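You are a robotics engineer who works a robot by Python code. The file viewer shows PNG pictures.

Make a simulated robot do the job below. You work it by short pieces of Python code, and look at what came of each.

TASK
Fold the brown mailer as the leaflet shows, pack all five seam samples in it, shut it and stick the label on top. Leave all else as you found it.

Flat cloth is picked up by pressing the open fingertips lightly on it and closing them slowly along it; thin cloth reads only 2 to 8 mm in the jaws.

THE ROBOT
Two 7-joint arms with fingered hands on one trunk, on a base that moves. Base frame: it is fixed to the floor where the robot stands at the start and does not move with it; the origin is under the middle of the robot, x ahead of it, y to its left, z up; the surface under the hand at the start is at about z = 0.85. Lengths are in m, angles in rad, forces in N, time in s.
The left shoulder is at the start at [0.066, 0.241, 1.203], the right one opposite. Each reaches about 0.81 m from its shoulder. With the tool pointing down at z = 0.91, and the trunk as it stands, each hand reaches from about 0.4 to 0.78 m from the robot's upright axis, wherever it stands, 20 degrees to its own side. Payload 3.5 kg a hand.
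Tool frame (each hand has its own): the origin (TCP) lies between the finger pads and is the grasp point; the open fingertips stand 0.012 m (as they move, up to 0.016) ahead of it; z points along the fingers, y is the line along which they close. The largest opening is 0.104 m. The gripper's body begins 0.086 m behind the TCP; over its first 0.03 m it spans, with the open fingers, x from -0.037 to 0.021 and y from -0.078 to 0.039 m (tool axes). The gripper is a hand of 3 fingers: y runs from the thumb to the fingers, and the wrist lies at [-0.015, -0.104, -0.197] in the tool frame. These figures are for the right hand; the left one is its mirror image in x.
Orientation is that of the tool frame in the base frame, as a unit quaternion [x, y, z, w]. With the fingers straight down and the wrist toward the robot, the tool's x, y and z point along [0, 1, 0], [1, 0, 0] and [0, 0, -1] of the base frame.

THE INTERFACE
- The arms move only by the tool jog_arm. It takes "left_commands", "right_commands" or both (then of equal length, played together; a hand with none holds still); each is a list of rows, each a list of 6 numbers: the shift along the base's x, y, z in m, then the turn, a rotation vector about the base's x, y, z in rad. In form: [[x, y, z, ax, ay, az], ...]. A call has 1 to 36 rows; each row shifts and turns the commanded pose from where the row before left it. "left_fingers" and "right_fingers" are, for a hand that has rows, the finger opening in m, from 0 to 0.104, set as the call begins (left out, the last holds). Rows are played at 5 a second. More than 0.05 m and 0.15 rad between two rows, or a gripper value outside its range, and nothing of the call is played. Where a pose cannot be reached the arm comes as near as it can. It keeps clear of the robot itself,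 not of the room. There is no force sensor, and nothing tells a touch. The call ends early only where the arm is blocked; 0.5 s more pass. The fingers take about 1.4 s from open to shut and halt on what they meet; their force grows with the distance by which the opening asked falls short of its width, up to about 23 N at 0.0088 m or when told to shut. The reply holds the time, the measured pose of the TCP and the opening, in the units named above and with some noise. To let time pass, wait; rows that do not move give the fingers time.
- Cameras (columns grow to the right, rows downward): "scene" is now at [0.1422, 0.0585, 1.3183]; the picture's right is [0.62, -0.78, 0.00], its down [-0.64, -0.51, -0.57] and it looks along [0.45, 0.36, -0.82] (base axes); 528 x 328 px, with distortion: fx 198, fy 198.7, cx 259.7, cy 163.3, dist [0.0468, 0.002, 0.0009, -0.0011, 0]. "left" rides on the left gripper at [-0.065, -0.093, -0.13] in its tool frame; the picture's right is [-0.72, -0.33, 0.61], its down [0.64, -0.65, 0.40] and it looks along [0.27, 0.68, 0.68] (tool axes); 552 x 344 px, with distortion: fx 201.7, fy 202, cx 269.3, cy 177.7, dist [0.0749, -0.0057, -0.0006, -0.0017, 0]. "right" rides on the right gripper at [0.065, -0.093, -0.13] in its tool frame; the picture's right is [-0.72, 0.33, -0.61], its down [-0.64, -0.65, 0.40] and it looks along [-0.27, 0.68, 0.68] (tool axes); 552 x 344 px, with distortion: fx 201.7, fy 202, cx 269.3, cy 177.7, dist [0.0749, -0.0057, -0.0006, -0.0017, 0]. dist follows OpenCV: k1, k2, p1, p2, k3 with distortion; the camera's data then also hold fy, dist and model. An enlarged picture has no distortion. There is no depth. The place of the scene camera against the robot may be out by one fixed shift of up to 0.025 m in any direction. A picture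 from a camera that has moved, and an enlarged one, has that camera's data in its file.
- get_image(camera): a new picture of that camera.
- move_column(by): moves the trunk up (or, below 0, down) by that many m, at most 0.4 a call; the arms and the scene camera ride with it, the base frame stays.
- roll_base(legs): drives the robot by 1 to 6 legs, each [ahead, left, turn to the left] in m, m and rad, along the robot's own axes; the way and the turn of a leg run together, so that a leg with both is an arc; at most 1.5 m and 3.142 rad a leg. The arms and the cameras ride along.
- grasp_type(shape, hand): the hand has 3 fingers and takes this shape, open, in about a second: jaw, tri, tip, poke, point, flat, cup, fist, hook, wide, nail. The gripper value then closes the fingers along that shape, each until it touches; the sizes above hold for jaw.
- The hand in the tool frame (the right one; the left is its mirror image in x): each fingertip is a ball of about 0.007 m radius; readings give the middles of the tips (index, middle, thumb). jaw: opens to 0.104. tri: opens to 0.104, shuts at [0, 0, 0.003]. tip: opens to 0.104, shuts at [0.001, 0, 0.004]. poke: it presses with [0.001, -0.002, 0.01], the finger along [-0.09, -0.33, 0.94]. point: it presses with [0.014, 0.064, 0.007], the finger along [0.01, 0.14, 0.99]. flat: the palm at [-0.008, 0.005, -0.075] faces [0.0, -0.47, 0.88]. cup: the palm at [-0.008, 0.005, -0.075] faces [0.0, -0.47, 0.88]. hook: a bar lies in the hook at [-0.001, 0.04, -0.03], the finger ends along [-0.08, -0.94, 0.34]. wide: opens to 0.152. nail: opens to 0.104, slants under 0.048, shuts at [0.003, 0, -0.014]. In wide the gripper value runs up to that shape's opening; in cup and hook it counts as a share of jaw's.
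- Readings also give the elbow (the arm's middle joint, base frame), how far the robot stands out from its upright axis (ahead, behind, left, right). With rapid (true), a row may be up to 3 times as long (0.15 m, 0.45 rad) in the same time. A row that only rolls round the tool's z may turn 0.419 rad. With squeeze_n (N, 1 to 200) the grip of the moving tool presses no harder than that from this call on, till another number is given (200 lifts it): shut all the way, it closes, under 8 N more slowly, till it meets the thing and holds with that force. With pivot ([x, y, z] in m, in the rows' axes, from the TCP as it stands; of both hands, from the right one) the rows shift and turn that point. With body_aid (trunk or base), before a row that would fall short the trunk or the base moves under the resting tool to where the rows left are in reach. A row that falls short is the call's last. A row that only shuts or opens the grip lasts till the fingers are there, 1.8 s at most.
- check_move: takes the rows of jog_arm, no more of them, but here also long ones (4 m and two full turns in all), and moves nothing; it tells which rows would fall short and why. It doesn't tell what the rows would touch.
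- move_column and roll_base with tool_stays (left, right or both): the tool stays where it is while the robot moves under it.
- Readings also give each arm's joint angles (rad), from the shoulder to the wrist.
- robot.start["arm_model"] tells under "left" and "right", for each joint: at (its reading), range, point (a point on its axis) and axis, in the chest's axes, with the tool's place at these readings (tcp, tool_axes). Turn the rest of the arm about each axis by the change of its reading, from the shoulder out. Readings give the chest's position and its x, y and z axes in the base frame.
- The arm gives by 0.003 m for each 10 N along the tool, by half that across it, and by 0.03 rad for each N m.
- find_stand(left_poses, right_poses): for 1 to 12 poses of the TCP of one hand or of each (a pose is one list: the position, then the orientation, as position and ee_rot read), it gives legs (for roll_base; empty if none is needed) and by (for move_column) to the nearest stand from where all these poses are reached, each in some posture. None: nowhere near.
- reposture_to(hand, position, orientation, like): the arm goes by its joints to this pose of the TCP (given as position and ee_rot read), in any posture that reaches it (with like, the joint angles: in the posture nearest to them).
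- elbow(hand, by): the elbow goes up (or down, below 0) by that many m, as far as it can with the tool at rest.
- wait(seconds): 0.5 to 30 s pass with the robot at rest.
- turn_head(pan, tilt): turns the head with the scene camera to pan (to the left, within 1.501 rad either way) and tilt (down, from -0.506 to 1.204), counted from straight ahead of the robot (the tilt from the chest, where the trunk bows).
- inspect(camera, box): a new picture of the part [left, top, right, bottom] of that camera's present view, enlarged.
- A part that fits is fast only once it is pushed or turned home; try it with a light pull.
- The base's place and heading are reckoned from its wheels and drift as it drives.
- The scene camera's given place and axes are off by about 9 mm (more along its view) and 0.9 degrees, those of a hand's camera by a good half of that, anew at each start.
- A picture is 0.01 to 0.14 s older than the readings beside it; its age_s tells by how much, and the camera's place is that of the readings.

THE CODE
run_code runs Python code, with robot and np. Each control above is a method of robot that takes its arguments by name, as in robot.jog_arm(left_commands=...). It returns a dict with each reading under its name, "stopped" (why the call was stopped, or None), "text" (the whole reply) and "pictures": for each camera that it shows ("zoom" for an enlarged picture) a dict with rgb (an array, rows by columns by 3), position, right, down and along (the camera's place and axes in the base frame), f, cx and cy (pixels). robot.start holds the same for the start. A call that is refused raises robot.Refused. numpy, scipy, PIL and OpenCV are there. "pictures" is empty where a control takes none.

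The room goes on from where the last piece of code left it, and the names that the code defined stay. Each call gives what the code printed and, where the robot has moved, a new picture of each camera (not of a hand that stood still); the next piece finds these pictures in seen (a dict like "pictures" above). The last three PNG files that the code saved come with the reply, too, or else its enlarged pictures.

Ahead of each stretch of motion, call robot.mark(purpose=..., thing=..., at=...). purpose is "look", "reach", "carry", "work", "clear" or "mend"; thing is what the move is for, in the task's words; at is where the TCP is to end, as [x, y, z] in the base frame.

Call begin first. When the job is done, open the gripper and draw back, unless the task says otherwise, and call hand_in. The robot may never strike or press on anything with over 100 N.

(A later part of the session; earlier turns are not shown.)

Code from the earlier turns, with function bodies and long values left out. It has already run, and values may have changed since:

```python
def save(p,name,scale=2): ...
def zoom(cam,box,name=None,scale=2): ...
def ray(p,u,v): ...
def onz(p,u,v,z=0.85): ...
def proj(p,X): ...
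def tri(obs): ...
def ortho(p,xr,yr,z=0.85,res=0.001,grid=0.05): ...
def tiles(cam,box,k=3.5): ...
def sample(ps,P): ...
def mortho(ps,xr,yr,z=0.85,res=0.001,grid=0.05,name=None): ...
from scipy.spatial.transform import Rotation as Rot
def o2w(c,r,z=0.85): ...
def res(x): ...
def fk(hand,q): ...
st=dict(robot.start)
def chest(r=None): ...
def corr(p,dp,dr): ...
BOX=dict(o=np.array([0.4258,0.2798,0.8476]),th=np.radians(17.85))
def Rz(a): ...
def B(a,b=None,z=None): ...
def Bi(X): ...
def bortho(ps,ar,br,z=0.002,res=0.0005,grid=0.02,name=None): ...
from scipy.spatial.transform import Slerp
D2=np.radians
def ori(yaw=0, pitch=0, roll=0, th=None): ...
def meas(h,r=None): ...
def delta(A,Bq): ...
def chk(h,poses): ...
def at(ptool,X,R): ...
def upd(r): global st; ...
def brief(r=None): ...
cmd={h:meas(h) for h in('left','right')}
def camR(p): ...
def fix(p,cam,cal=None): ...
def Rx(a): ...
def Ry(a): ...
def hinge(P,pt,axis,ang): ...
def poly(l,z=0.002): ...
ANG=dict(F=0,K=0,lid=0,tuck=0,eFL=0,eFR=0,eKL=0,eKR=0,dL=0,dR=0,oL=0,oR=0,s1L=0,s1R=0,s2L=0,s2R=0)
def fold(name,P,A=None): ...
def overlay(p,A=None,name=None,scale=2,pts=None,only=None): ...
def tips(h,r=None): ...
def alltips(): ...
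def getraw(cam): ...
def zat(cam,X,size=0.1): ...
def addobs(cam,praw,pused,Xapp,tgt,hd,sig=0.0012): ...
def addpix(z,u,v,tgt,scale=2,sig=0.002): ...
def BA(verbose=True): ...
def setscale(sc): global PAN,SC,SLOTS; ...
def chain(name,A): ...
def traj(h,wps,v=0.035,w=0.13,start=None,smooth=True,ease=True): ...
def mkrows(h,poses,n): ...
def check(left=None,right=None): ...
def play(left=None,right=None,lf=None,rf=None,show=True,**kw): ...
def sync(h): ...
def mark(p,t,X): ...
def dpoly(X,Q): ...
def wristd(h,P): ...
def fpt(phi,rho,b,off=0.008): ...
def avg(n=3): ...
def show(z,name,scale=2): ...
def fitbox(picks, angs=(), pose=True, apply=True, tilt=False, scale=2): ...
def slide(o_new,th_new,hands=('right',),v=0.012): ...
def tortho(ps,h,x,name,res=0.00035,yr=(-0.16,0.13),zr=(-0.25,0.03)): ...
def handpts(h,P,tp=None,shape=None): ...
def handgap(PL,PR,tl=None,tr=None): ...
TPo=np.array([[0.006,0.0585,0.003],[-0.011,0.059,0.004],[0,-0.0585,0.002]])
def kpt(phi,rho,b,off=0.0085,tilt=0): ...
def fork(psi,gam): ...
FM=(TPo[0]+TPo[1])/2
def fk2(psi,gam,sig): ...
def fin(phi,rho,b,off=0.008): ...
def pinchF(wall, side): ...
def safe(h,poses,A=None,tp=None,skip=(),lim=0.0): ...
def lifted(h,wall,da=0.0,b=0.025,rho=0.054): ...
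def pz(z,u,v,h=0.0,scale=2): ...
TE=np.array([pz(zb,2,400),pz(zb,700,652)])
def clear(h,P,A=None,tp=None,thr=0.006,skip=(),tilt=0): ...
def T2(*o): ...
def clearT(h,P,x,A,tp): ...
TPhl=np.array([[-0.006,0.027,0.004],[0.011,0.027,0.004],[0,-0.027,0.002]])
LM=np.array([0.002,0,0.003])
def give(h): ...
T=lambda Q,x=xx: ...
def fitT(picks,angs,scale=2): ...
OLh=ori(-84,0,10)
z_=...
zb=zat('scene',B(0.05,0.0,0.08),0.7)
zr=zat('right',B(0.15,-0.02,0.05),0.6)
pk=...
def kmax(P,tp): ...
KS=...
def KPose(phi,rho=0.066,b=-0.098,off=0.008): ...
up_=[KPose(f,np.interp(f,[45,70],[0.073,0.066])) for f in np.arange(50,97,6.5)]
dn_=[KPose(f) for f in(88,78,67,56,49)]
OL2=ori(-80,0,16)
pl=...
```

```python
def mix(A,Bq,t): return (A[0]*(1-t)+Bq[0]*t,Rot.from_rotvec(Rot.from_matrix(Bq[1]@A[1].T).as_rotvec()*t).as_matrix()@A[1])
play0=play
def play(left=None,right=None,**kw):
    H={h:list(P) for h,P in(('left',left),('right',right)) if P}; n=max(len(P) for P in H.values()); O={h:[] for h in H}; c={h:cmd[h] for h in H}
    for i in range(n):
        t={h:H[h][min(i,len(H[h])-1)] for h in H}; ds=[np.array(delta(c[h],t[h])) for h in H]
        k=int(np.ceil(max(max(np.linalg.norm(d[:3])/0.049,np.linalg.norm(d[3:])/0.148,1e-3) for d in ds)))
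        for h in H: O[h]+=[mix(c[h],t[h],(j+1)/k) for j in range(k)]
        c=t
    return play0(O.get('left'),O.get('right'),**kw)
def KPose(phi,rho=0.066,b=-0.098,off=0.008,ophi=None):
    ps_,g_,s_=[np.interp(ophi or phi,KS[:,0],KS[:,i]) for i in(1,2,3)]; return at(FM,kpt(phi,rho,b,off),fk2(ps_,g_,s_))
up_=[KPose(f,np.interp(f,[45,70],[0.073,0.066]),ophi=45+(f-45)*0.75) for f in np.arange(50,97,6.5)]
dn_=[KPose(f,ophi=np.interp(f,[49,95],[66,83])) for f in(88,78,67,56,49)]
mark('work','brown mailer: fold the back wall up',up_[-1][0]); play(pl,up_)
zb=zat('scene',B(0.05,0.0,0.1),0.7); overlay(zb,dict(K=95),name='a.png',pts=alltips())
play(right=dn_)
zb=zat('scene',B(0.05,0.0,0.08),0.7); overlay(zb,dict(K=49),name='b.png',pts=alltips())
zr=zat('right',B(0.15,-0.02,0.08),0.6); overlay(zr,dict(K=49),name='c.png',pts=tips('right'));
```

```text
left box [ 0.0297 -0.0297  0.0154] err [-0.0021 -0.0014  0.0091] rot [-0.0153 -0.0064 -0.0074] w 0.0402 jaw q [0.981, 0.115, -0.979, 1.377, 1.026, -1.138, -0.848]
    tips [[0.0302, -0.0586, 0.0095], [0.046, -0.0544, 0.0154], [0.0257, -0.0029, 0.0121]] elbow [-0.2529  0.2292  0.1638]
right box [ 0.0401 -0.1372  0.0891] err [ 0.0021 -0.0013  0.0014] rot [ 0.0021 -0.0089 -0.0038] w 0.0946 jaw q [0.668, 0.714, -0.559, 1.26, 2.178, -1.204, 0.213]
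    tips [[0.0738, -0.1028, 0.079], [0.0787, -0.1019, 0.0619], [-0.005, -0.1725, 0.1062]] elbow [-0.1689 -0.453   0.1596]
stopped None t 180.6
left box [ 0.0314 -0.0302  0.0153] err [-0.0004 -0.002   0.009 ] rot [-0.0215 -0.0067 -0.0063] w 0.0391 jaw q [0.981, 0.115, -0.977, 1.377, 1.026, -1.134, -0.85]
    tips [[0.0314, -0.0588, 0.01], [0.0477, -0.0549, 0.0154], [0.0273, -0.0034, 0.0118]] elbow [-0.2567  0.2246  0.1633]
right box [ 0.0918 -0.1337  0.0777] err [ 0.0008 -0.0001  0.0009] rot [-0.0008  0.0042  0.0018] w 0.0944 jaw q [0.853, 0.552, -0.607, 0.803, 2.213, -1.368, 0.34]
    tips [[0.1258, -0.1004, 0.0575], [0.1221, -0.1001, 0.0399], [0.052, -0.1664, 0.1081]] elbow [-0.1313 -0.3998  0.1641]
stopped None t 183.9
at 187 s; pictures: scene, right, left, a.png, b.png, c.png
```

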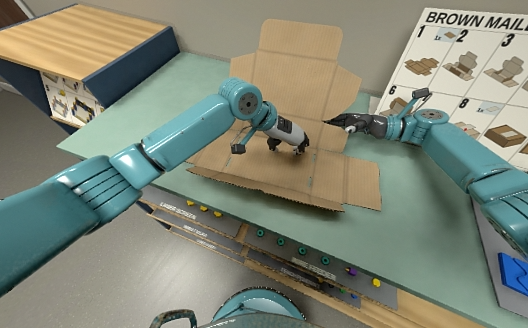

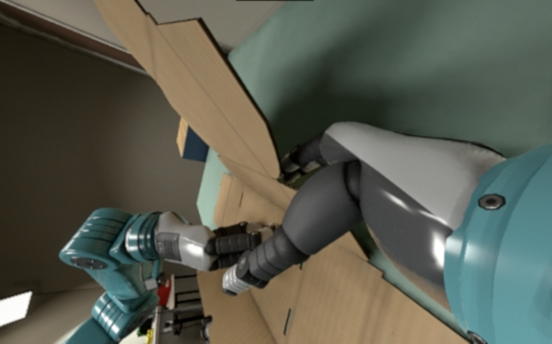

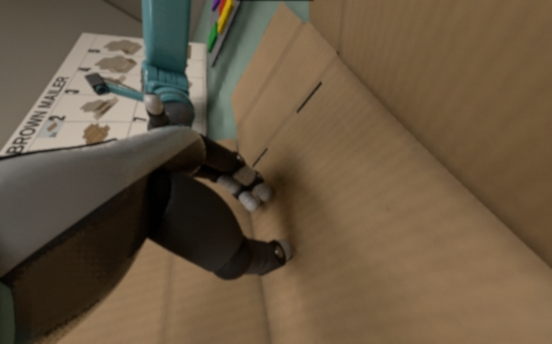

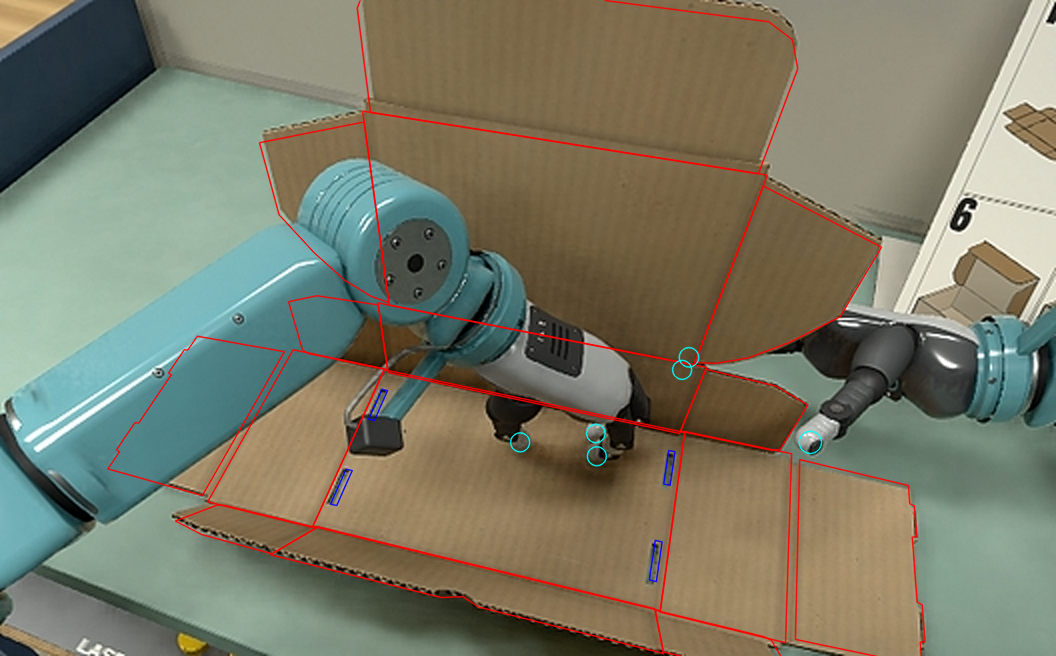

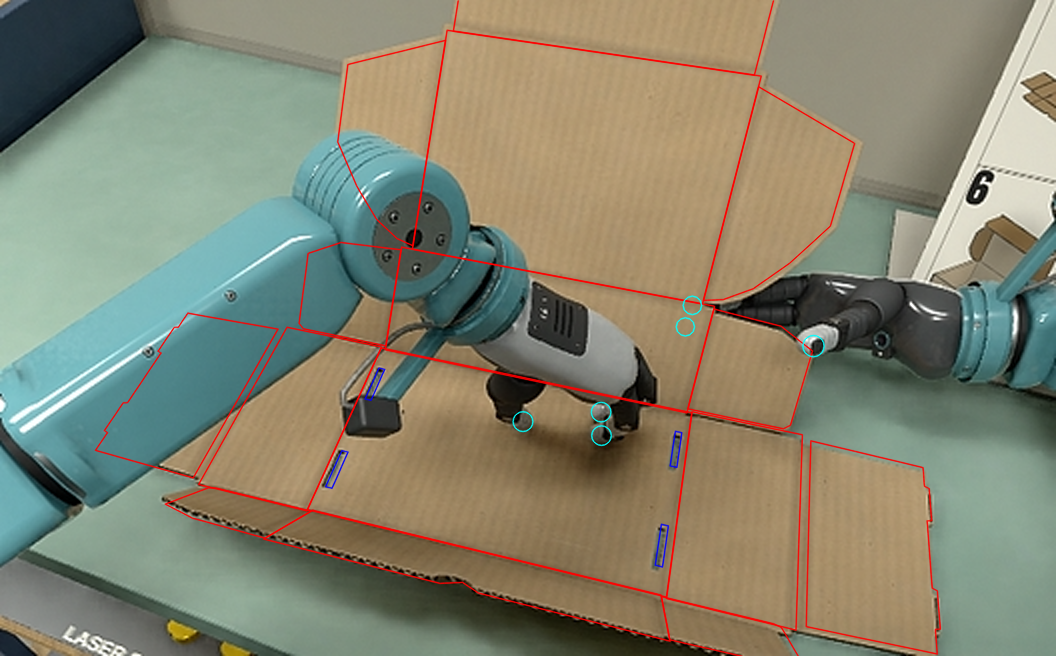

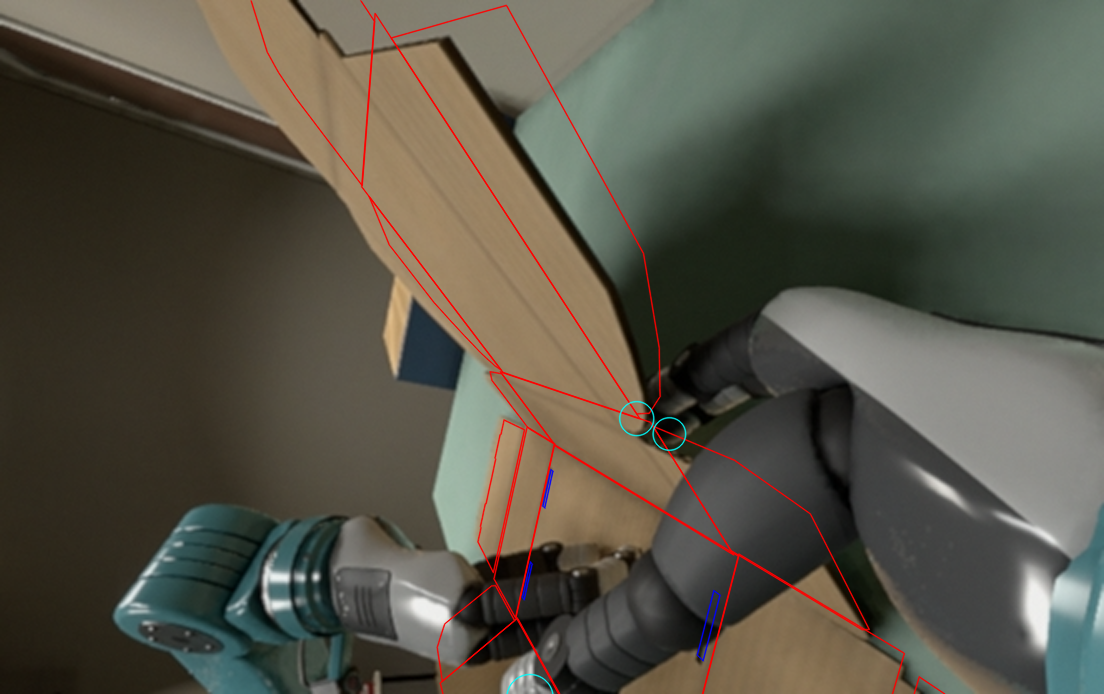

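```python
OL3=ori(-70,3,37)
pl=traj('left',[at(LM,B(0.031,-0.029,0.022),cmd['left'][1]),at(LM,B(-0.02,-0.035,0.024),OL3),at(LM,B(-0.022,-0.035,0.006),OL3)],v=[0.009,0.018,0.006],smooth=False)
pr=[KPose(46,0.064,ophi=60),KPose(43,0.064,ophi=57)]
fs=np.arange(52,134,6.75)
up_=[KPose(f,0.062,ophi=np.interp(f,[52,90],[60,90]) if f<90 else f) for f in fs]
print(clear('left',pl[-1],dict(K=133),TPhl),[clear('right',P,dict(K=f),TPo) for P,f in zip(up_,fs)][::3],handgap(pl[-1],up_[-1],TPhl,TPo))
if check(pl,pr+up_):
    mark('reach','brown mailer: hold the base farther forward',pl[-1][0]); play(pl,pr)
    mark('work','brown mailer: fold the back wall over',up_[-1][0]); play(right=up_)
    zb=zat('scene',B(0.0,0.0,0.1),0.7); overlay(zb,dict(K=133),name='b.png',pts=alltips())
    zr=zat('right',B(0.0,-0.02,0.08),0.6); overlay(zr,dict(K=133),name='c.png',pts=alltips())
```

```text
{'thumb/base': 0.001, 'finger/base': 0.001, 'thumb/table': 0.004, 'finger/table': 0.004} [{'finger/K': 0.004, 'finger/lid': 0.005, 'finger/eKR': 0.004, 'finger/dR': 0.006}, {'finger/K': 0.005, 'finger/eKR': 0.005}, {'finger/K': 0.006, 'finger/eKR': 0.006}, {}, {}] (0.058, 'finger', 'finger')
left: every row is in reach
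right: every row is in reach
left box [-0.0259 -0.0373  0.0152] err [-0.0007 -0.0012  0.008 ] rot [-0.012  -0.0114  0.0005] w 0.0402 jaw q [0.693, 0.269, -1.091, 1.915, 0.312, -1.028, -0.447]
    tips [[-0.0197, -0.0633, 0.0109], [-0.0068, -0.0591, 0.0206], [-0.0329, -0.0111, 0.0112]] elbow [-0.3296  0.2511  0.1052]
right box [ 0.0974 -0.1335  0.0758] err [-0.0012 -0.0005  0.0005] rot [ 0.0022  0.0006 -0.0001] w 0.0958 jaw q [0.85, 0.531, -0.604, 0.747, 2.246, -1.384, 0.473]
    tips [[0.1341, -0.0965, 0.0456], [0.122, -0.1001, 0.0339], [0.0639, -0.1654, 0.1117]] elbow [-0.1299 -0.3929  0.167 ]
stopped None t 191.8
left box [-0.0256 -0.0377  0.0157] err [-0.0004 -0.0017  0.0085] rot [-0.013  -0.0135 -0.002 ] w 0.0403 jaw q [0.693, 0.267, -1.093, 1.909, 0.311, -1.025, -0.449]
    tips [[-0.019, -0.0631, 0.0104], [-0.0066, -0.0596, 0.0212], [-0.0326, -0.0115, 0.0116]] elbow [-0.3292  0.253   0.1085]
right box [ 0.0178 -0.1541  0.0489] err [-0.0001 -0.0017  0.0003] rot [ 0.0074 -0.0034  0.0011] w 0.0948 jaw q [0.826, 0.613, -0.599, 1.086, 1.979, -1.515, -0.548]
    tips [[0.03, -0.1078, 0.0563], [0.0443, -0.1015, 0.0461], [-0.0065, -0.2079, 0.0402]] elbow [-0.1403 -0.4159  0.1677]
stopped None t 195.3
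at 198 s; pictures: scene, right, left, b.png, c.png
```

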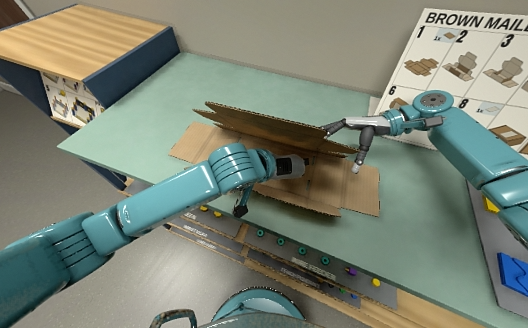

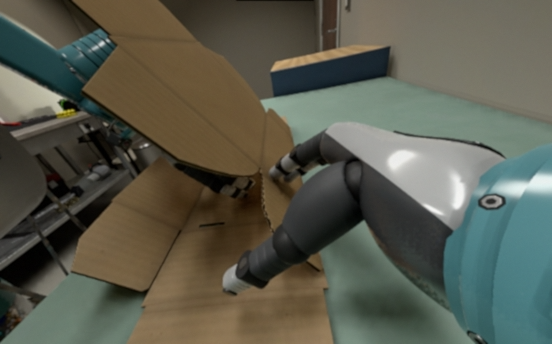

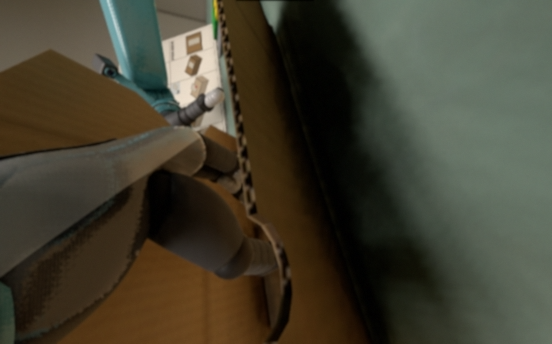

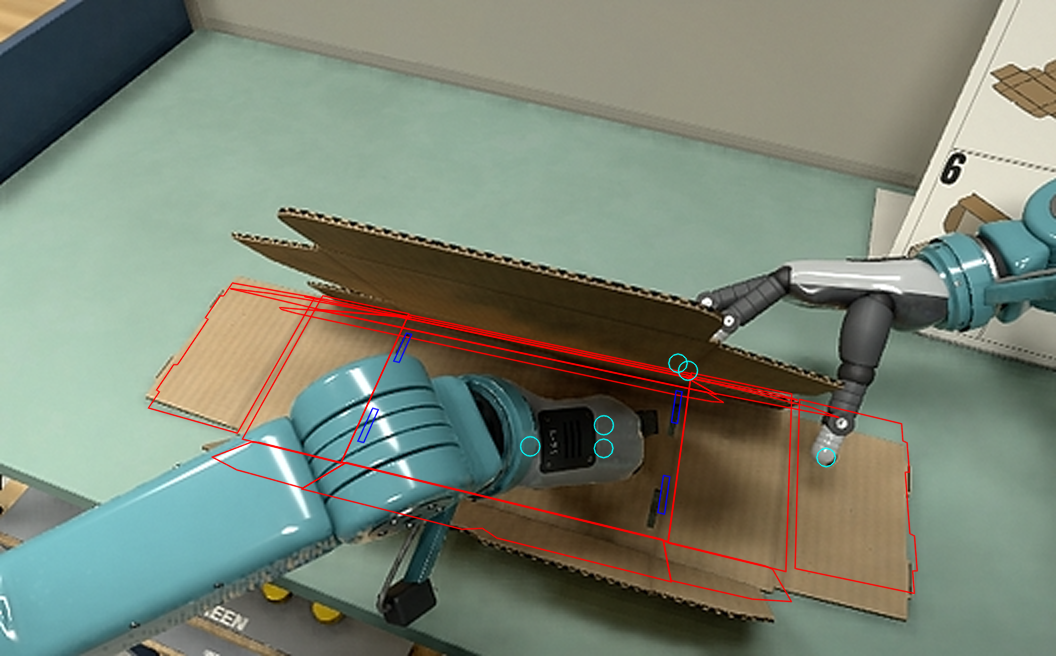

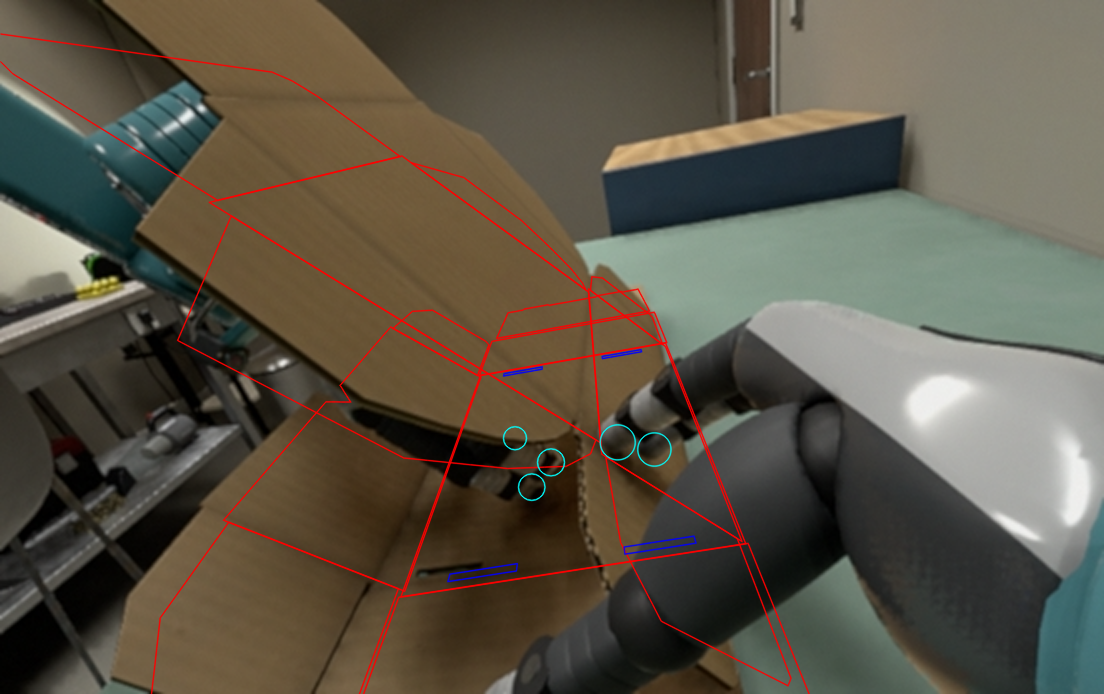

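```python
ANG.update(K=127,lid=0)
pk=[(zb,654,508,'base',-40.8,-112.6),(zb,147,398,'iL',-71.5,281.5),(zb,233,277,'iL',71.5,281.5),(zb,906,619,'iR',-71.5,-281.5),(zb,898,441,'iR',71.5,-281.5),(zb,774,620,'eFR',-138,-189),(zb,233,235,'dL',274,177),(zr,137,236,'dR',274,-177),(zr,577,425,'lid',158,-108),(zr,450,570,'base',-40.8,-112.6),(zr,205,97,'lid',305.5,-108),(zr,424,101,'lid',305.5,108)]
tilt=fitT(pk,['K','lid','F']); brief(); overlay(zr,name='a.png',pts=alltips()); print(st['right_fingertips'])
print(clear('left',meas('left')))
```

```text
move [-0.008   0.0027] turn -2.74 tilt 1.3 {'K': 126.0, 'lid': -3.4, 'F': 47.2} [0.4 2.5 1.6 1.1 5.  1.  1.7 3.1 1.9 2.5 2.  2. ]
left box [-0.0157 -0.0412  0.0157] err [-0.0003 -0.0017  0.0085] rot [-0.0124 -0.0141 -0.002 ] w 0.0403 jaw q [0.693, 0.267, -1.093, 1.909, 0.311, -1.025, -0.449]
    tips [[-0.0079, -0.0663, 0.0104], [0.0044, -0.0622, 0.0212], [-0.0239, -0.0154, 0.0116]] elbow [-0.3328  0.2346  0.1085]
right box [ 0.0333 -0.1554  0.0489] err [-0.     -0.0017  0.0003] rot [ 0.0076 -0.003   0.0011] w 0.0948 jaw q [0.826, 0.613, -0.599, 1.086, 1.979, -1.515, -0.548]
    tips [[0.0432, -0.1086, 0.0563], [0.0572, -0.1016, 0.0461], [0.0116, -0.2104, 0.0402]] elbow [-0.1121 -0.4245  0.1677]
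stopped None t 195.3
[[0.0052, 0.0479, 0.0052], [-0.0105, 0.0579, 0.0036], [-0.0002, -0.0597, 0.0012]]
{}
at 198 s; pictures: a.png
```

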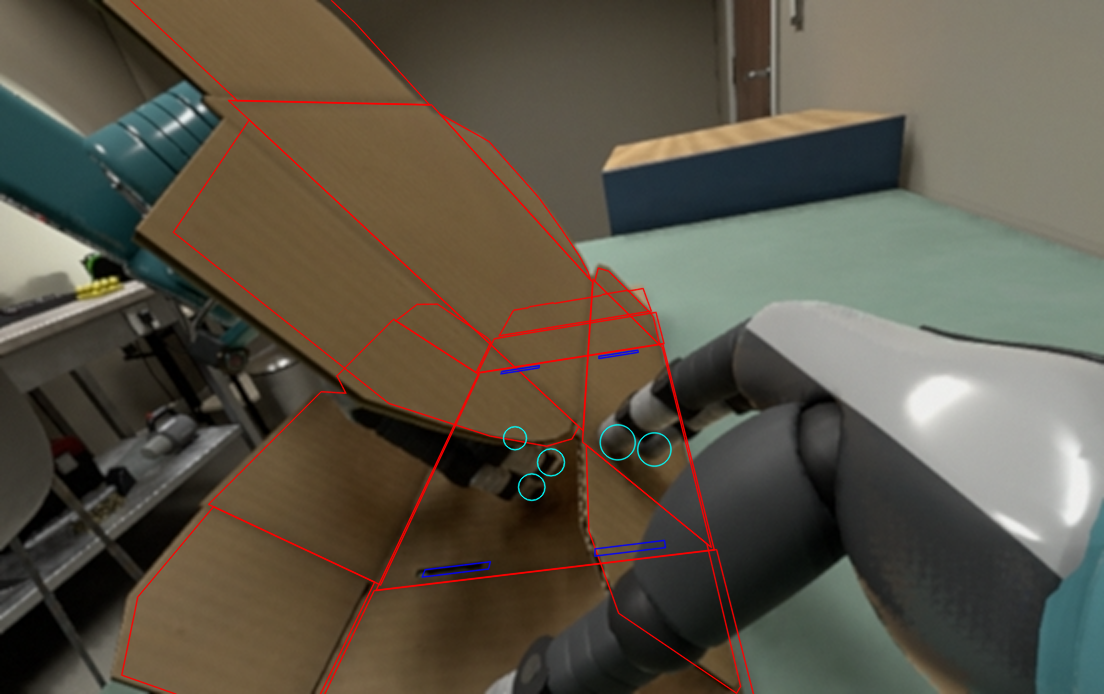

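```python
ANG['lid']=-2
for K in(132,136,139,142): print(K,clear('left',meas('left'),dict(K=K),thr=0.012))
fs=[130,133.5,137,139.5]
up_=[KPose(f,0.060,b=-0.098,ophi=max(f+3,135)) for f in fs]
print([clear('right',P,dict(K=f),TPo) for P,f in zip(up_,fs)])
mark('work','brown mailer: fold the back wall over',up_[-1][0]); play(right=up_)
P0=cmd['left']; pl=[(P0[0]+[0,0,t],P0[1]) for t in(0.003,0.006,0.009,0.012)]
mark('clear','brown mailer: base',pl[-1][0]); play(pl)
zb=zat('scene',B(0.0,0.0,0.1),0.7); overlay(zb,dict(K=139),name='b.png',pts=alltips())
zr=zat('right',B(0.0,-0.02,0.08),0.6); overlay(zr,dict(K=139),name='c.png',pts=alltips());
```

```text
132 {'thumb/base': 0.008, 'finger/base': 0.01, 'thumb/table': 0.011}
136 {'thumb/base': 0.008, 'finger/base': 0.01, 'finger/lid': 0.007, 'palm/lid': 0.008, 'wrist/lid': 0.003, 'wrist/tuck': 0.001, 'thumb/table': 0.011}
139 {'thumb/base': 0.008, 'finger/base': 0.01, 'finger/lid': -0.0, 'palm/lid': -0.0, 'palm/tuck': 0.009, 'wrist/lid': -0.008, 'wrist/tuck': -0.014, 'thumb/table': 0.011}
142 {'thumb/base': 0.008, 'finger/base': 0.01, 'finger/K': 0.011, 'finger/lid': -0.008, 'palm/lid': -0.01, 'palm/tuck': 0.002, 'wrist/lid': -0.019, 'wrist/tuck': -0.03, 'thumb/table': 0.011}
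[{}, {}, {}, {}]
left box [-0.016  -0.0407  0.0154] err [-0.0006 -0.0012  0.0082] rot [-0.0124 -0.0141 -0.002 ] w 0.0405 jaw q [0.691, 0.271, -1.093, 1.913, 0.311, -1.025, -0.449]
    tips [[-0.0088, -0.0671, 0.0109], [0.0041, -0.0617, 0.0209], [-0.0242, -0.0149, 0.0113]] elbow [-0.3328  0.2346  0.1085]
right box [ 0.0228 -0.1563  0.0441] err [ 0.0007 -0.0012  0.0018] rot [ 0.0057 -0.0054 -0.0086] w 0.0948 jaw q [0.813, 0.67, -0.642, 1.25, 1.922, -1.454, -0.592]
    tips [[0.0291, -0.1053, 0.0524], [0.0429, -0.1008, 0.0426], [0.007, -0.2131, 0.0346]] elbow [-0.1126 -0.4409  0.1775]
stopped None t 200.2
left box [-0.0157 -0.0381  0.0199] err [-0.0003  0.0014  0.0007] rot [-0.0002  0.0008 -0.0016] w 0.0407 jaw q [0.709, 0.265, -1.089, 1.922, 0.33, -1.061, -0.449]
    tips [[-0.0083, -0.0658, 0.0136], [0.0045, -0.0591, 0.0248], [-0.024, -0.0123, 0.0163]] elbow [-0.3287  0.2367  0.1112]
right box [ 0.0226 -0.1553  0.0421] err [ 0.0004 -0.0003 -0.0002] rot [-0.0015 -0.0027 -0.0055] w 0.0956 jaw q [0.813, 0.668, -0.646, 1.248, 1.92, -1.457, -0.592]
    tips [[0.0287, -0.1023, 0.0484], [0.0425, -0.0999, 0.0402], [0.0069, -0.2123, 0.033]] elbow [-0.1109 -0.4418  0.176 ]
stopped None t 202.1
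at 205 s; pictures: scene, right, left, b.png, c.png
```

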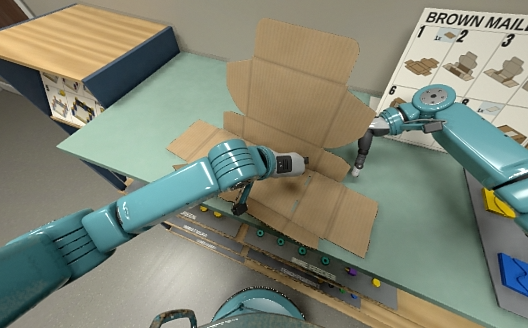

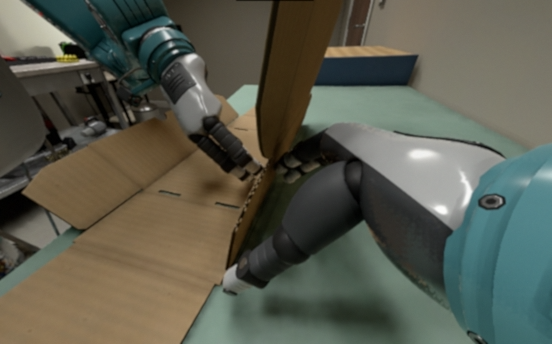

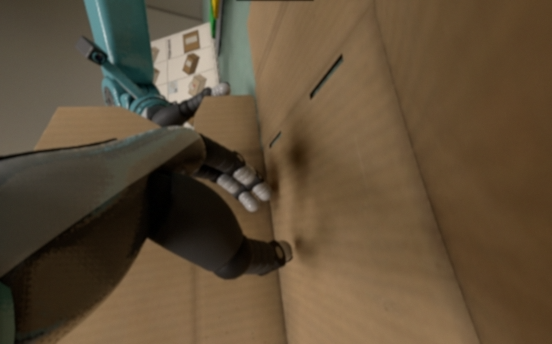

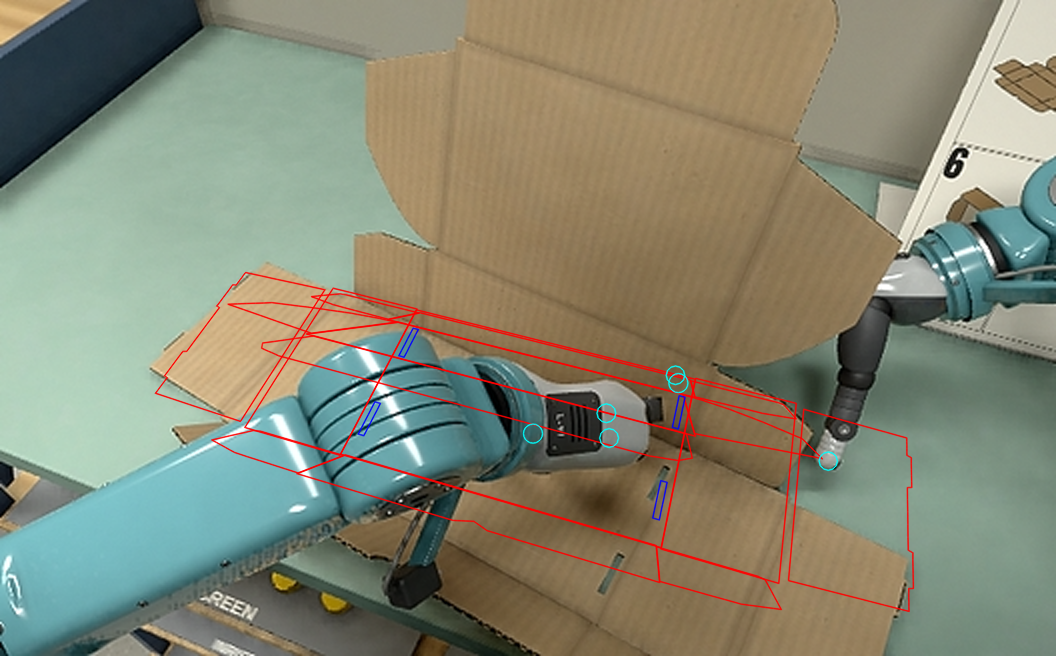

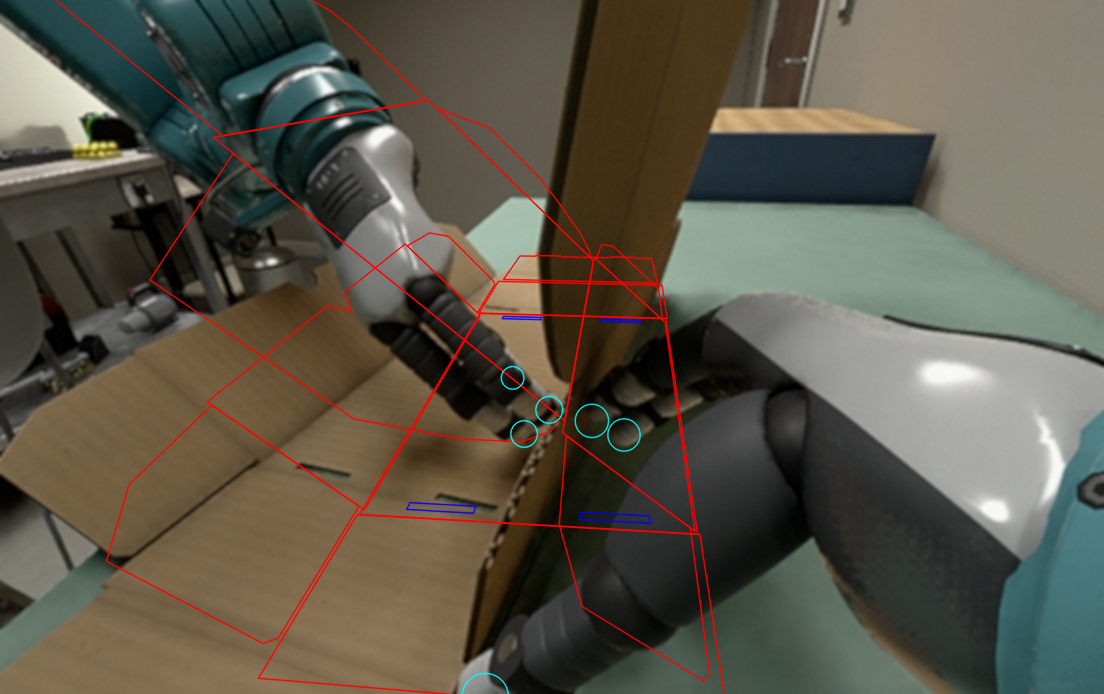

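```python
ANG.update(K=72,lid=0)
pk=[(zb,659,482,'base',40.8,-112.6),(zb,611,573,'base',-40.8,-112.6),(zb,149,369,'iL',-71.5,281.5),(zb,265,263,'iL',71.5,281.5),(zb,908,555,'iR',71.5,-281.5),(zb,367,63,'dL',274,177),(zb,367,146,'dL',221,177),(zb,902,242,'dR',274,-177),(zb,713,365,'lid',158,-108),(zb,438,249,'lid',158,108),(zb,798,145,'lid',305.5,-108),(zb,458,39,'lid',305.5,108),(zr,323,470,'base',-40.8,-112.6),(zr,466,501,'base',40.8,-112.6),(zb,355,235,'eKL',138,189)]
tilt=fitT(pk,['K','lid']); brief(); print(BOX,Bi(TE)); print(clear('left',meas('left')),clear('right',meas('right')))
zb=zat('scene',B(0.0,0.0,0.08),0.75); overlay(zb,name='a.png',pts=alltips()); overlay(zr,name='b.png',pts=alltips());
```

```text
move [-0.0429  0.0087] turn -12.31 tilt 0.4 {'K': 75.6, 'lid': 0.7} [0.6 1.1 0.9 0.8 2.7 0.4 4.4 1.2 4.1 0.6 1.9 0.2 1.7 2.2 2.1]
left box [ 0.0366 -0.0399  0.0199] err [-0.0006  0.0013  0.0007] rot [-0.0003  0.0008 -0.0016] w 0.0407 jaw q [0.709, 0.265, -1.089, 1.922, 0.33, -1.061, -0.449]
    tips [[0.0498, -0.0653, 0.0136], [0.0608, -0.0561, 0.0248], [0.023, -0.0164, 0.0163]] elbow [-0.3278  0.1619  0.1112]
right box [ 0.099  -0.1463  0.0421] err [ 0.0004 -0.0002 -0.0002] rot [-0.0009 -0.0029 -0.0055] w 0.0956 jaw q [0.813, 0.668, -0.646, 1.248, 1.92, -1.457, -0.592]
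    tips [[0.0936, -0.0932, 0.0484], [0.1066, -0.0878, 0.0402], [0.0958, -0.2052, 0.033]] elbow [ 0.0297 -0.4546  0.176 ]
stopped None t 202.1
{'o': array([0.4076, 0.2764, 0.8514]), 'th': np.float64(-0.18907837971153424)} [[-0.1757  0.2817  0.    ]
 [-0.0961 -0.1516  0.    ]]
{'cam/F': 0.005} {'finger/K': 0.003}
at 208 s; pictures: a.png, b.png
```

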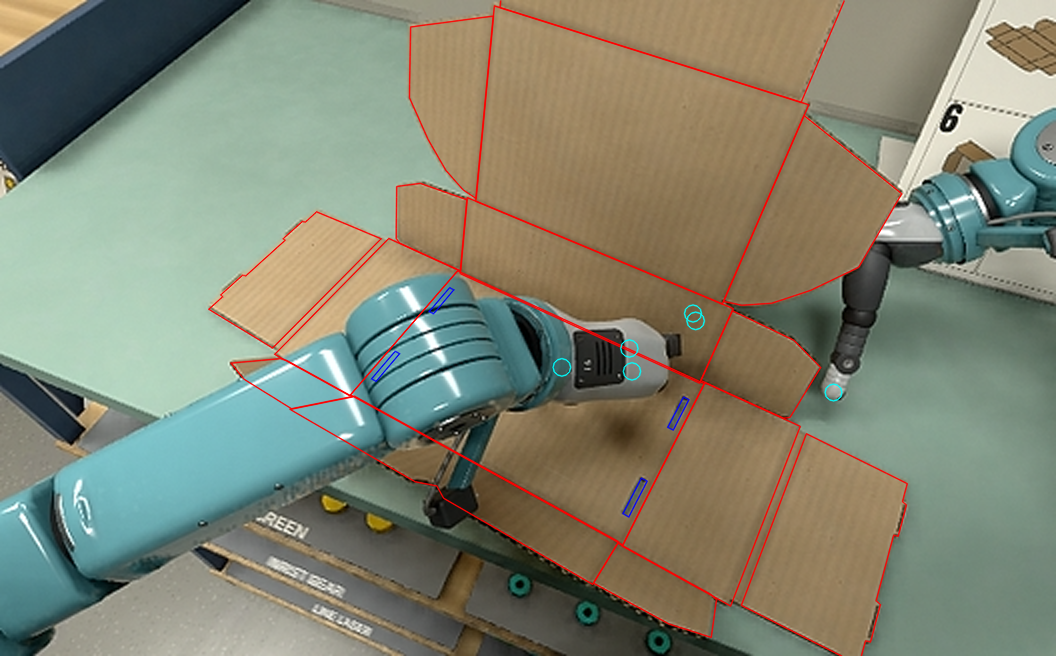

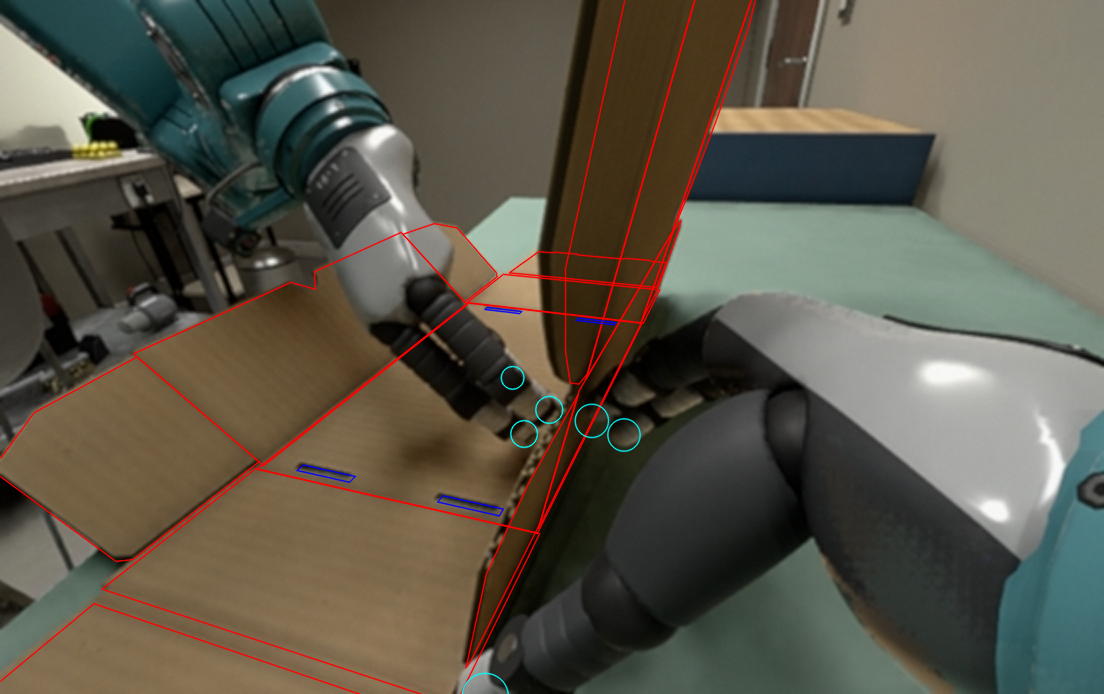

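```python
TI=np.array([0.006,0.055,0.0035]); TT=np.array([0,-0.0595,0.0015])
def frame_from(Tw,Iw,zdes,Tt=TT,It=TI):
    yt=(It-Tt)/np.linalg.norm(It-Tt); zt=np.array([0,0,1.])-yt*yt[2]; zt/=np.linalg.norm(zt); Mt=np.array([np.cross(yt,zt),yt,zt]).T
    yw=(Iw-Tw)/np.linalg.norm(Iw-Tw); zw=zdes-yw*(yw@zdes); zw/=np.linalg.norm(zw); Mw=np.array([np.cross(yw,zw),yw,zw]).T
    R=Mw@Mt.T; return (Tw-R@Tt,R)
def KT(phi,r,zt=0.009,press=0.0,rho=0.064,at_=0.04,bt=-0.207):
    I=Bi(kpt(phi,rho,0,0.0075)); T=np.array([at_,bt,zt]); L=np.linalg.norm(TI-TT); I[1]=bt+np.sqrt(L*L-(I[0]-T[0])**2-(I[2]-T[2])**2)
    P=frame_from(B(T),B(I),Rz(BOX['th'])@np.array([-np.sin(D2(r)),0,-np.cos(D2(r))])); return (P[0]-[0,0,press],P[1]),I
for phi in(78,90,105,120,135,150,158):
    for r in(20,35,50):
        P,I=KT(phi,r); c={k:v for k,v in clear('right',P,dict(K=phi),TPo,thr=0.004).items() if k not in('thumb/table','thumb/iR','thumb/oR')}
        print(phi,r,I.round(3),c,round(wristd('right',P),2))
```

```text
78 20 [ 0.097 -0.123  0.062] {'finger/eKR': -0.003, 'finger/dR': 0.0} 0.32
78 35 [ 0.097 -0.123  0.062] {'finger/eKR': 0.001} 0.38
78 50 [ 0.097 -0.123  0.062] {} 0.45
90 20 [ 0.084 -0.117  0.065] {'finger/eKR': 0.0, 'finger/dR': 0.0} 0.35
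90 35 [ 0.084 -0.117  0.065] {} 0.41
90 50 [ 0.084 -0.117  0.065] {} 0.47
105 20 [ 0.067 -0.111  0.065] {} 0.37
105 35 [ 0.067 -0.111  0.065] {} 0.43
105 50 [ 0.067 -0.111  0.065] {} 0.49
120 20 [ 0.051 -0.105  0.06 ] {} 0.39
120 35 [ 0.051 -0.105  0.06 ] {} 0.44
120 50 [ 0.051 -0.105  0.06 ] {} 0.5
135 20 [ 0.037 -0.101  0.052] {} 0.4
135 35 [ 0.037 -0.101  0.052] {} 0.45
135 50 [ 0.037 -0.101  0.052] {} 0.5
150 20 [ 0.025 -0.097  0.039] {} 0.4
150 35 [ 0.025 -0.097  0.039] {} 0.45
150 50 [ 0.025 -0.097  0.039] {} 0.5
158 20 [ 0.02  -0.096  0.032] {} 0.4
158 35 [ 0.02  -0.096  0.032] {} 0.45
158 50 [ 0.02  -0.096  0.032] {'finger/K': 0.004} 0.5
at 208 s; pictures: none, as the robot has not moved
```

```python
OL3=ori(-70,3,37); ANG['F']=47
pl=traj('left',[at(LM,B(0.02,-0.042,0.026),mix(cmd['left'],(0,OL3),0.3)[1] if False else cmd['left'][1]),at(LM,B(-0.028,-0.05,0.024),OL3),at(LM,B(-0.03,-0.05,0.006),OL3)],v=[0.012,0.018,0.006],smooth=False)
pr=traj('right',[KT(76,35,0.013,rho=0.06)[0]],v=0.012)
fs=np.arange(82,131,6.9); up_=[KT(f,np.interp(f,[80,110],[35,20]),np.interp(f,[80,130],[0.013,0.011]))[0] for f in fs]
prs=[KT(131,20,press=t)[0] for t in(0.001,0.004,0.007)]
print([clear('left',P,None,TPhl) for P in pl],[clear('right',P,None,TPo) for P in pr],clear('left',pl[-1],dict(K=131),TPhl),handgap(pl[-1],up_[-1],TPhl,TPo))
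if check(pl,pr+up_+prs):
    mark('mend','brown mailer: hold the base again',pl[-1][0]); play(pl,pr,show=False)
    mark('work','brown mailer: fold the back wall over',up_[-1][0]); play(right=up_+prs); print(st['right_fingertips'])
    zb=zat('scene',B(0.0,0.0,0.1),0.75); overlay(zb,dict(K=131),name='b.png',pts=alltips())
    zr=zat('right',B(0.0,-0.1,0.03),0.45); overlay(zr,dict(K=131),name='c.png',pts=alltips())
```

```text
[{}, {}, {}, {}, {}, {}, {}, {'thumb/base': 0.004, 'finger/base': 0.004}, {'thumb/base': 0.001, 'finger/base': 0.001, 'thumb/table': 0.004, 'finger/table': 0.004}] [{'finger/K': 0.003}, {'finger/K': 0.003, 'finger/lid': 0.006}, {'finger/K': 0.003, 'finger/lid': 0.005, 'finger/eKR': 0.005, 'finger/dR': 0.005}, {'finger/K': 0.002, 'finger/lid': 0.005, 'finger/eKR': 0.003, 'finger/dR': 0.004}, {'finger/K': 0.002, 'finger/eKR': 0.002, 'finger/dR': 0.003}, {'finger/K': 0.005, 'finger/eKR': 0.001, 'finger/dR': 0.002}, {'finger/eKR': -0.0, 'finger/dR': 0.003}] {'thumb/base': 0.001, 'finger/base': 0.001, 'thumb/table': 0.004, 'finger/table': 0.004} (0.062, 'finger', 'finger')
left: every row is in reach
right: every row is in reach
left box [-0.0331 -0.051   0.0152] err [0.0001 0.     0.008 ] rot [-0.0142 -0.0143 -0.0024] w 0.0407 jaw q [0.679, 0.489, -1.155, 2.121, 0.539, -0.922, -0.634]
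    tips [[-0.0263, -0.0774, 0.0096], [-0.014, -0.0729, 0.0207], [-0.04, -0.0248, 0.0111]] elbow [-0.3721  0.2027  0.1219]
right box [ 0.047  -0.1543  0.0333] err [ 0.003  -0.0013  0.0068] rot [-0.0159 -0.0014 -0.0026] w 0.095 jaw q [0.363, 0.874, -0.457, 1.836, 1.827, -0.965, -0.719]
    tips [[0.0426, -0.107, 0.0497], [0.0589, -0.0985, 0.0482], [0.0409, -0.208, 0.0098]] elbow [-0.0342 -0.5499  0.1621]
stopped None t 216.5
[[0.0059, 0.0496, 0.0052], [-0.0105, 0.0579, 0.0036], [0.0019, -0.0589, 0.0024]]
at 219 s; pictures: scene, right, left, b.png, c.png
```

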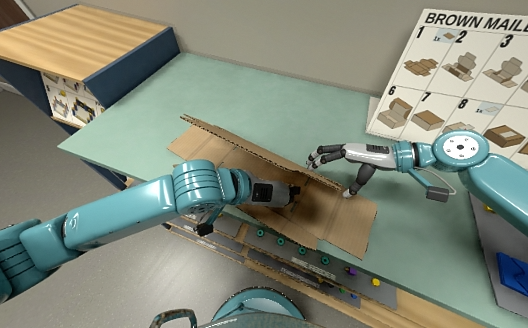

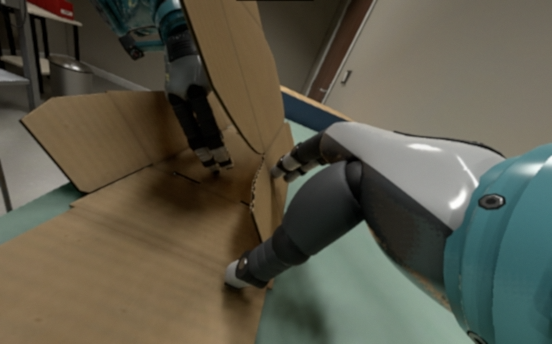

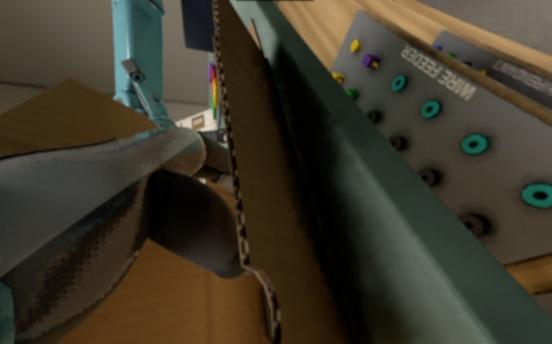

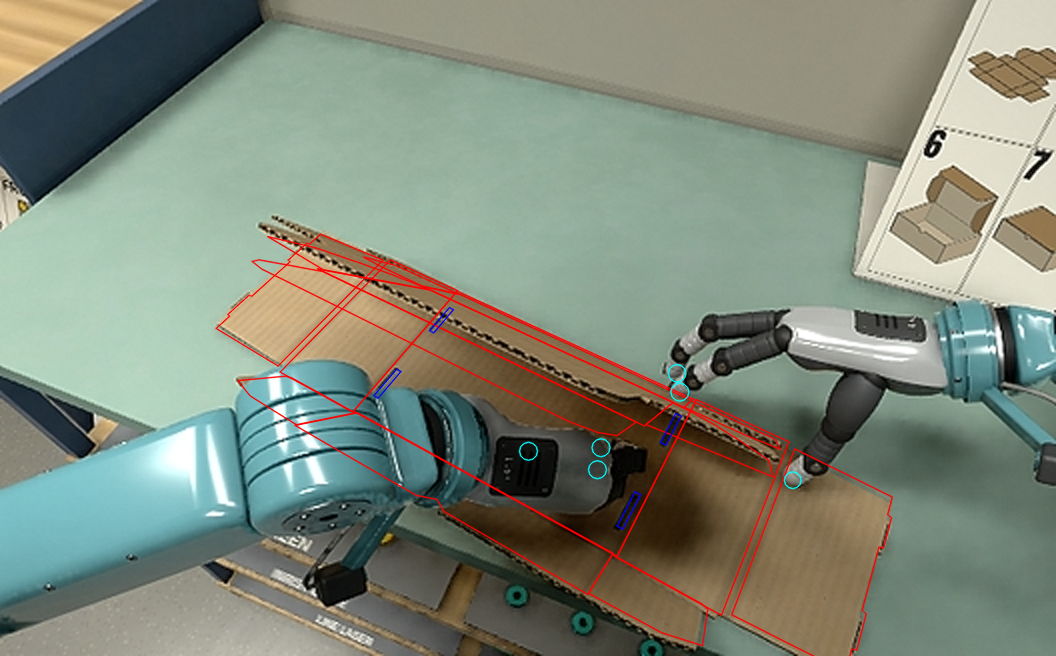

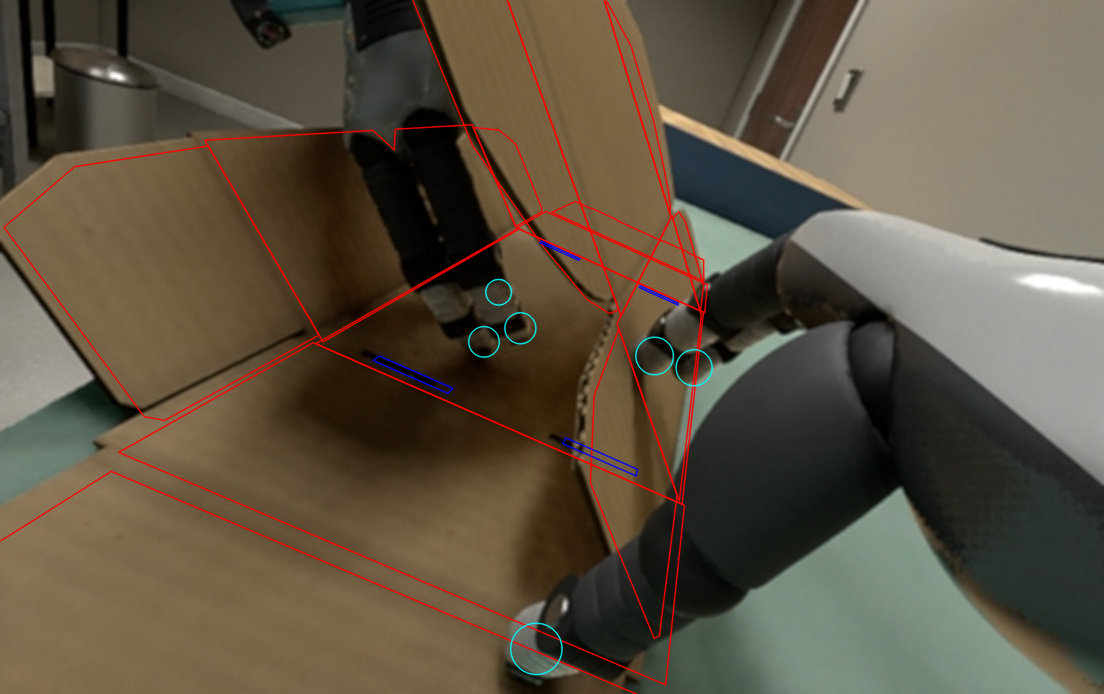

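```python
Tw=B(0.04,-0.207,0.009)
fitbox([(zr,405,372,'base',-40.8,-112.6),(zr,100,441,'oR',-78.5,-199),(zb,889,501,'iR',71.5,-281.5),(zb,216,328,'iL',-71.5,281.5),(zb,321,234,'iL',71.5,281.5)])
tb=Bi(Tw); print(tb)
P0=cmd['left']; eb=Rz(BOX['th'])
pl=[(P0[0]+[0,0,t],P0[1]) for t in(0.005,0.011,0.016)]; pl+=traj('left',[(P0[0]+eb@[0.0,0.15,0.02],P0[1]),(P0[0]+eb@[0.0,0.29,0.035],P0[1])],v=0.046,start=pl[-1],ease=False)
fs=[131,135,140,145,150,154,158]; KTs=lambda f,r=20,pr_=0.009:KT(f,r,press=pr_,at_=tb[0],bt=tb[1],rho=0.066)[0]
pr=[KTs(128)]*(len(pl)-2)+[KTs(f) for f in fs]
print([clear('left',P,dict(K=130),TPhl) for P in pl],clear('left',pl[-1],dict(K=158),TPhl))
if check(pl,pr):
    mark('work','brown mailer: fold the back wall nearly flat',pr[-1][0]); play(pl,pr); print(st['right_fingertips'])
    zb=zat('scene',B(0.0,0.0,0.05),0.75); overlay(zb,dict(K=158),name='b.png',pts=alltips())
    zr=zat('right',B(0.0,-0.1,0.03),0.45); overlay(zr,dict(K=158),name='c.png',pts=alltips())
```

```text
move [-0.0025  0.    ] turn -0.53  {} res mm [0.8 1.3 1.7 0.7 0.4]
[ 0.0444 -0.2066  0.009 ]
[{'thumb/base': 0.006}, {}, {}, {}, {}, {}, {}, {}, {}, {}] {}
left: every row is in reach
right: every row is in reach
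left box [-0.0311  0.2399  0.0452] err [-0.0008  0.0012  0.003 ] rot [-0.0008  0.0022 -0.0032] w 0.0403 jaw q [0.909, 0.976, -0.97, 1.676, 1.773, -0.794, -1.682]
    tips [[-0.0242, 0.2137, 0.0391], [-0.0118, 0.2181, 0.0501], [-0.0383, 0.2661, 0.0416]] elbow [-0.4436  0.2979  0.2295]
right box [ 0.0384 -0.1492  0.0249] err [0.0038 0.0003 0.0113] rot [ 0.0226  0.0065 -0.0151] w 0.0895 jaw q [0.564, 0.812, -0.609, 1.784, 1.716, -1.176, -0.674]
    tips [[0.0212, -0.0971, 0.0359], [0.0374, -0.0906, 0.0312], [0.0466, -0.1999, 0.012]] elbow [-0.0001 -0.5169  0.1632]
stopped None t 225.5
[[0.0074, 0.0553, 0.0045], [-0.0105, 0.0579, 0.0036], [-0.0002, -0.0529, 0.0008]]
at 228 s; pictures: scene, right, left, b.png, c.png
```

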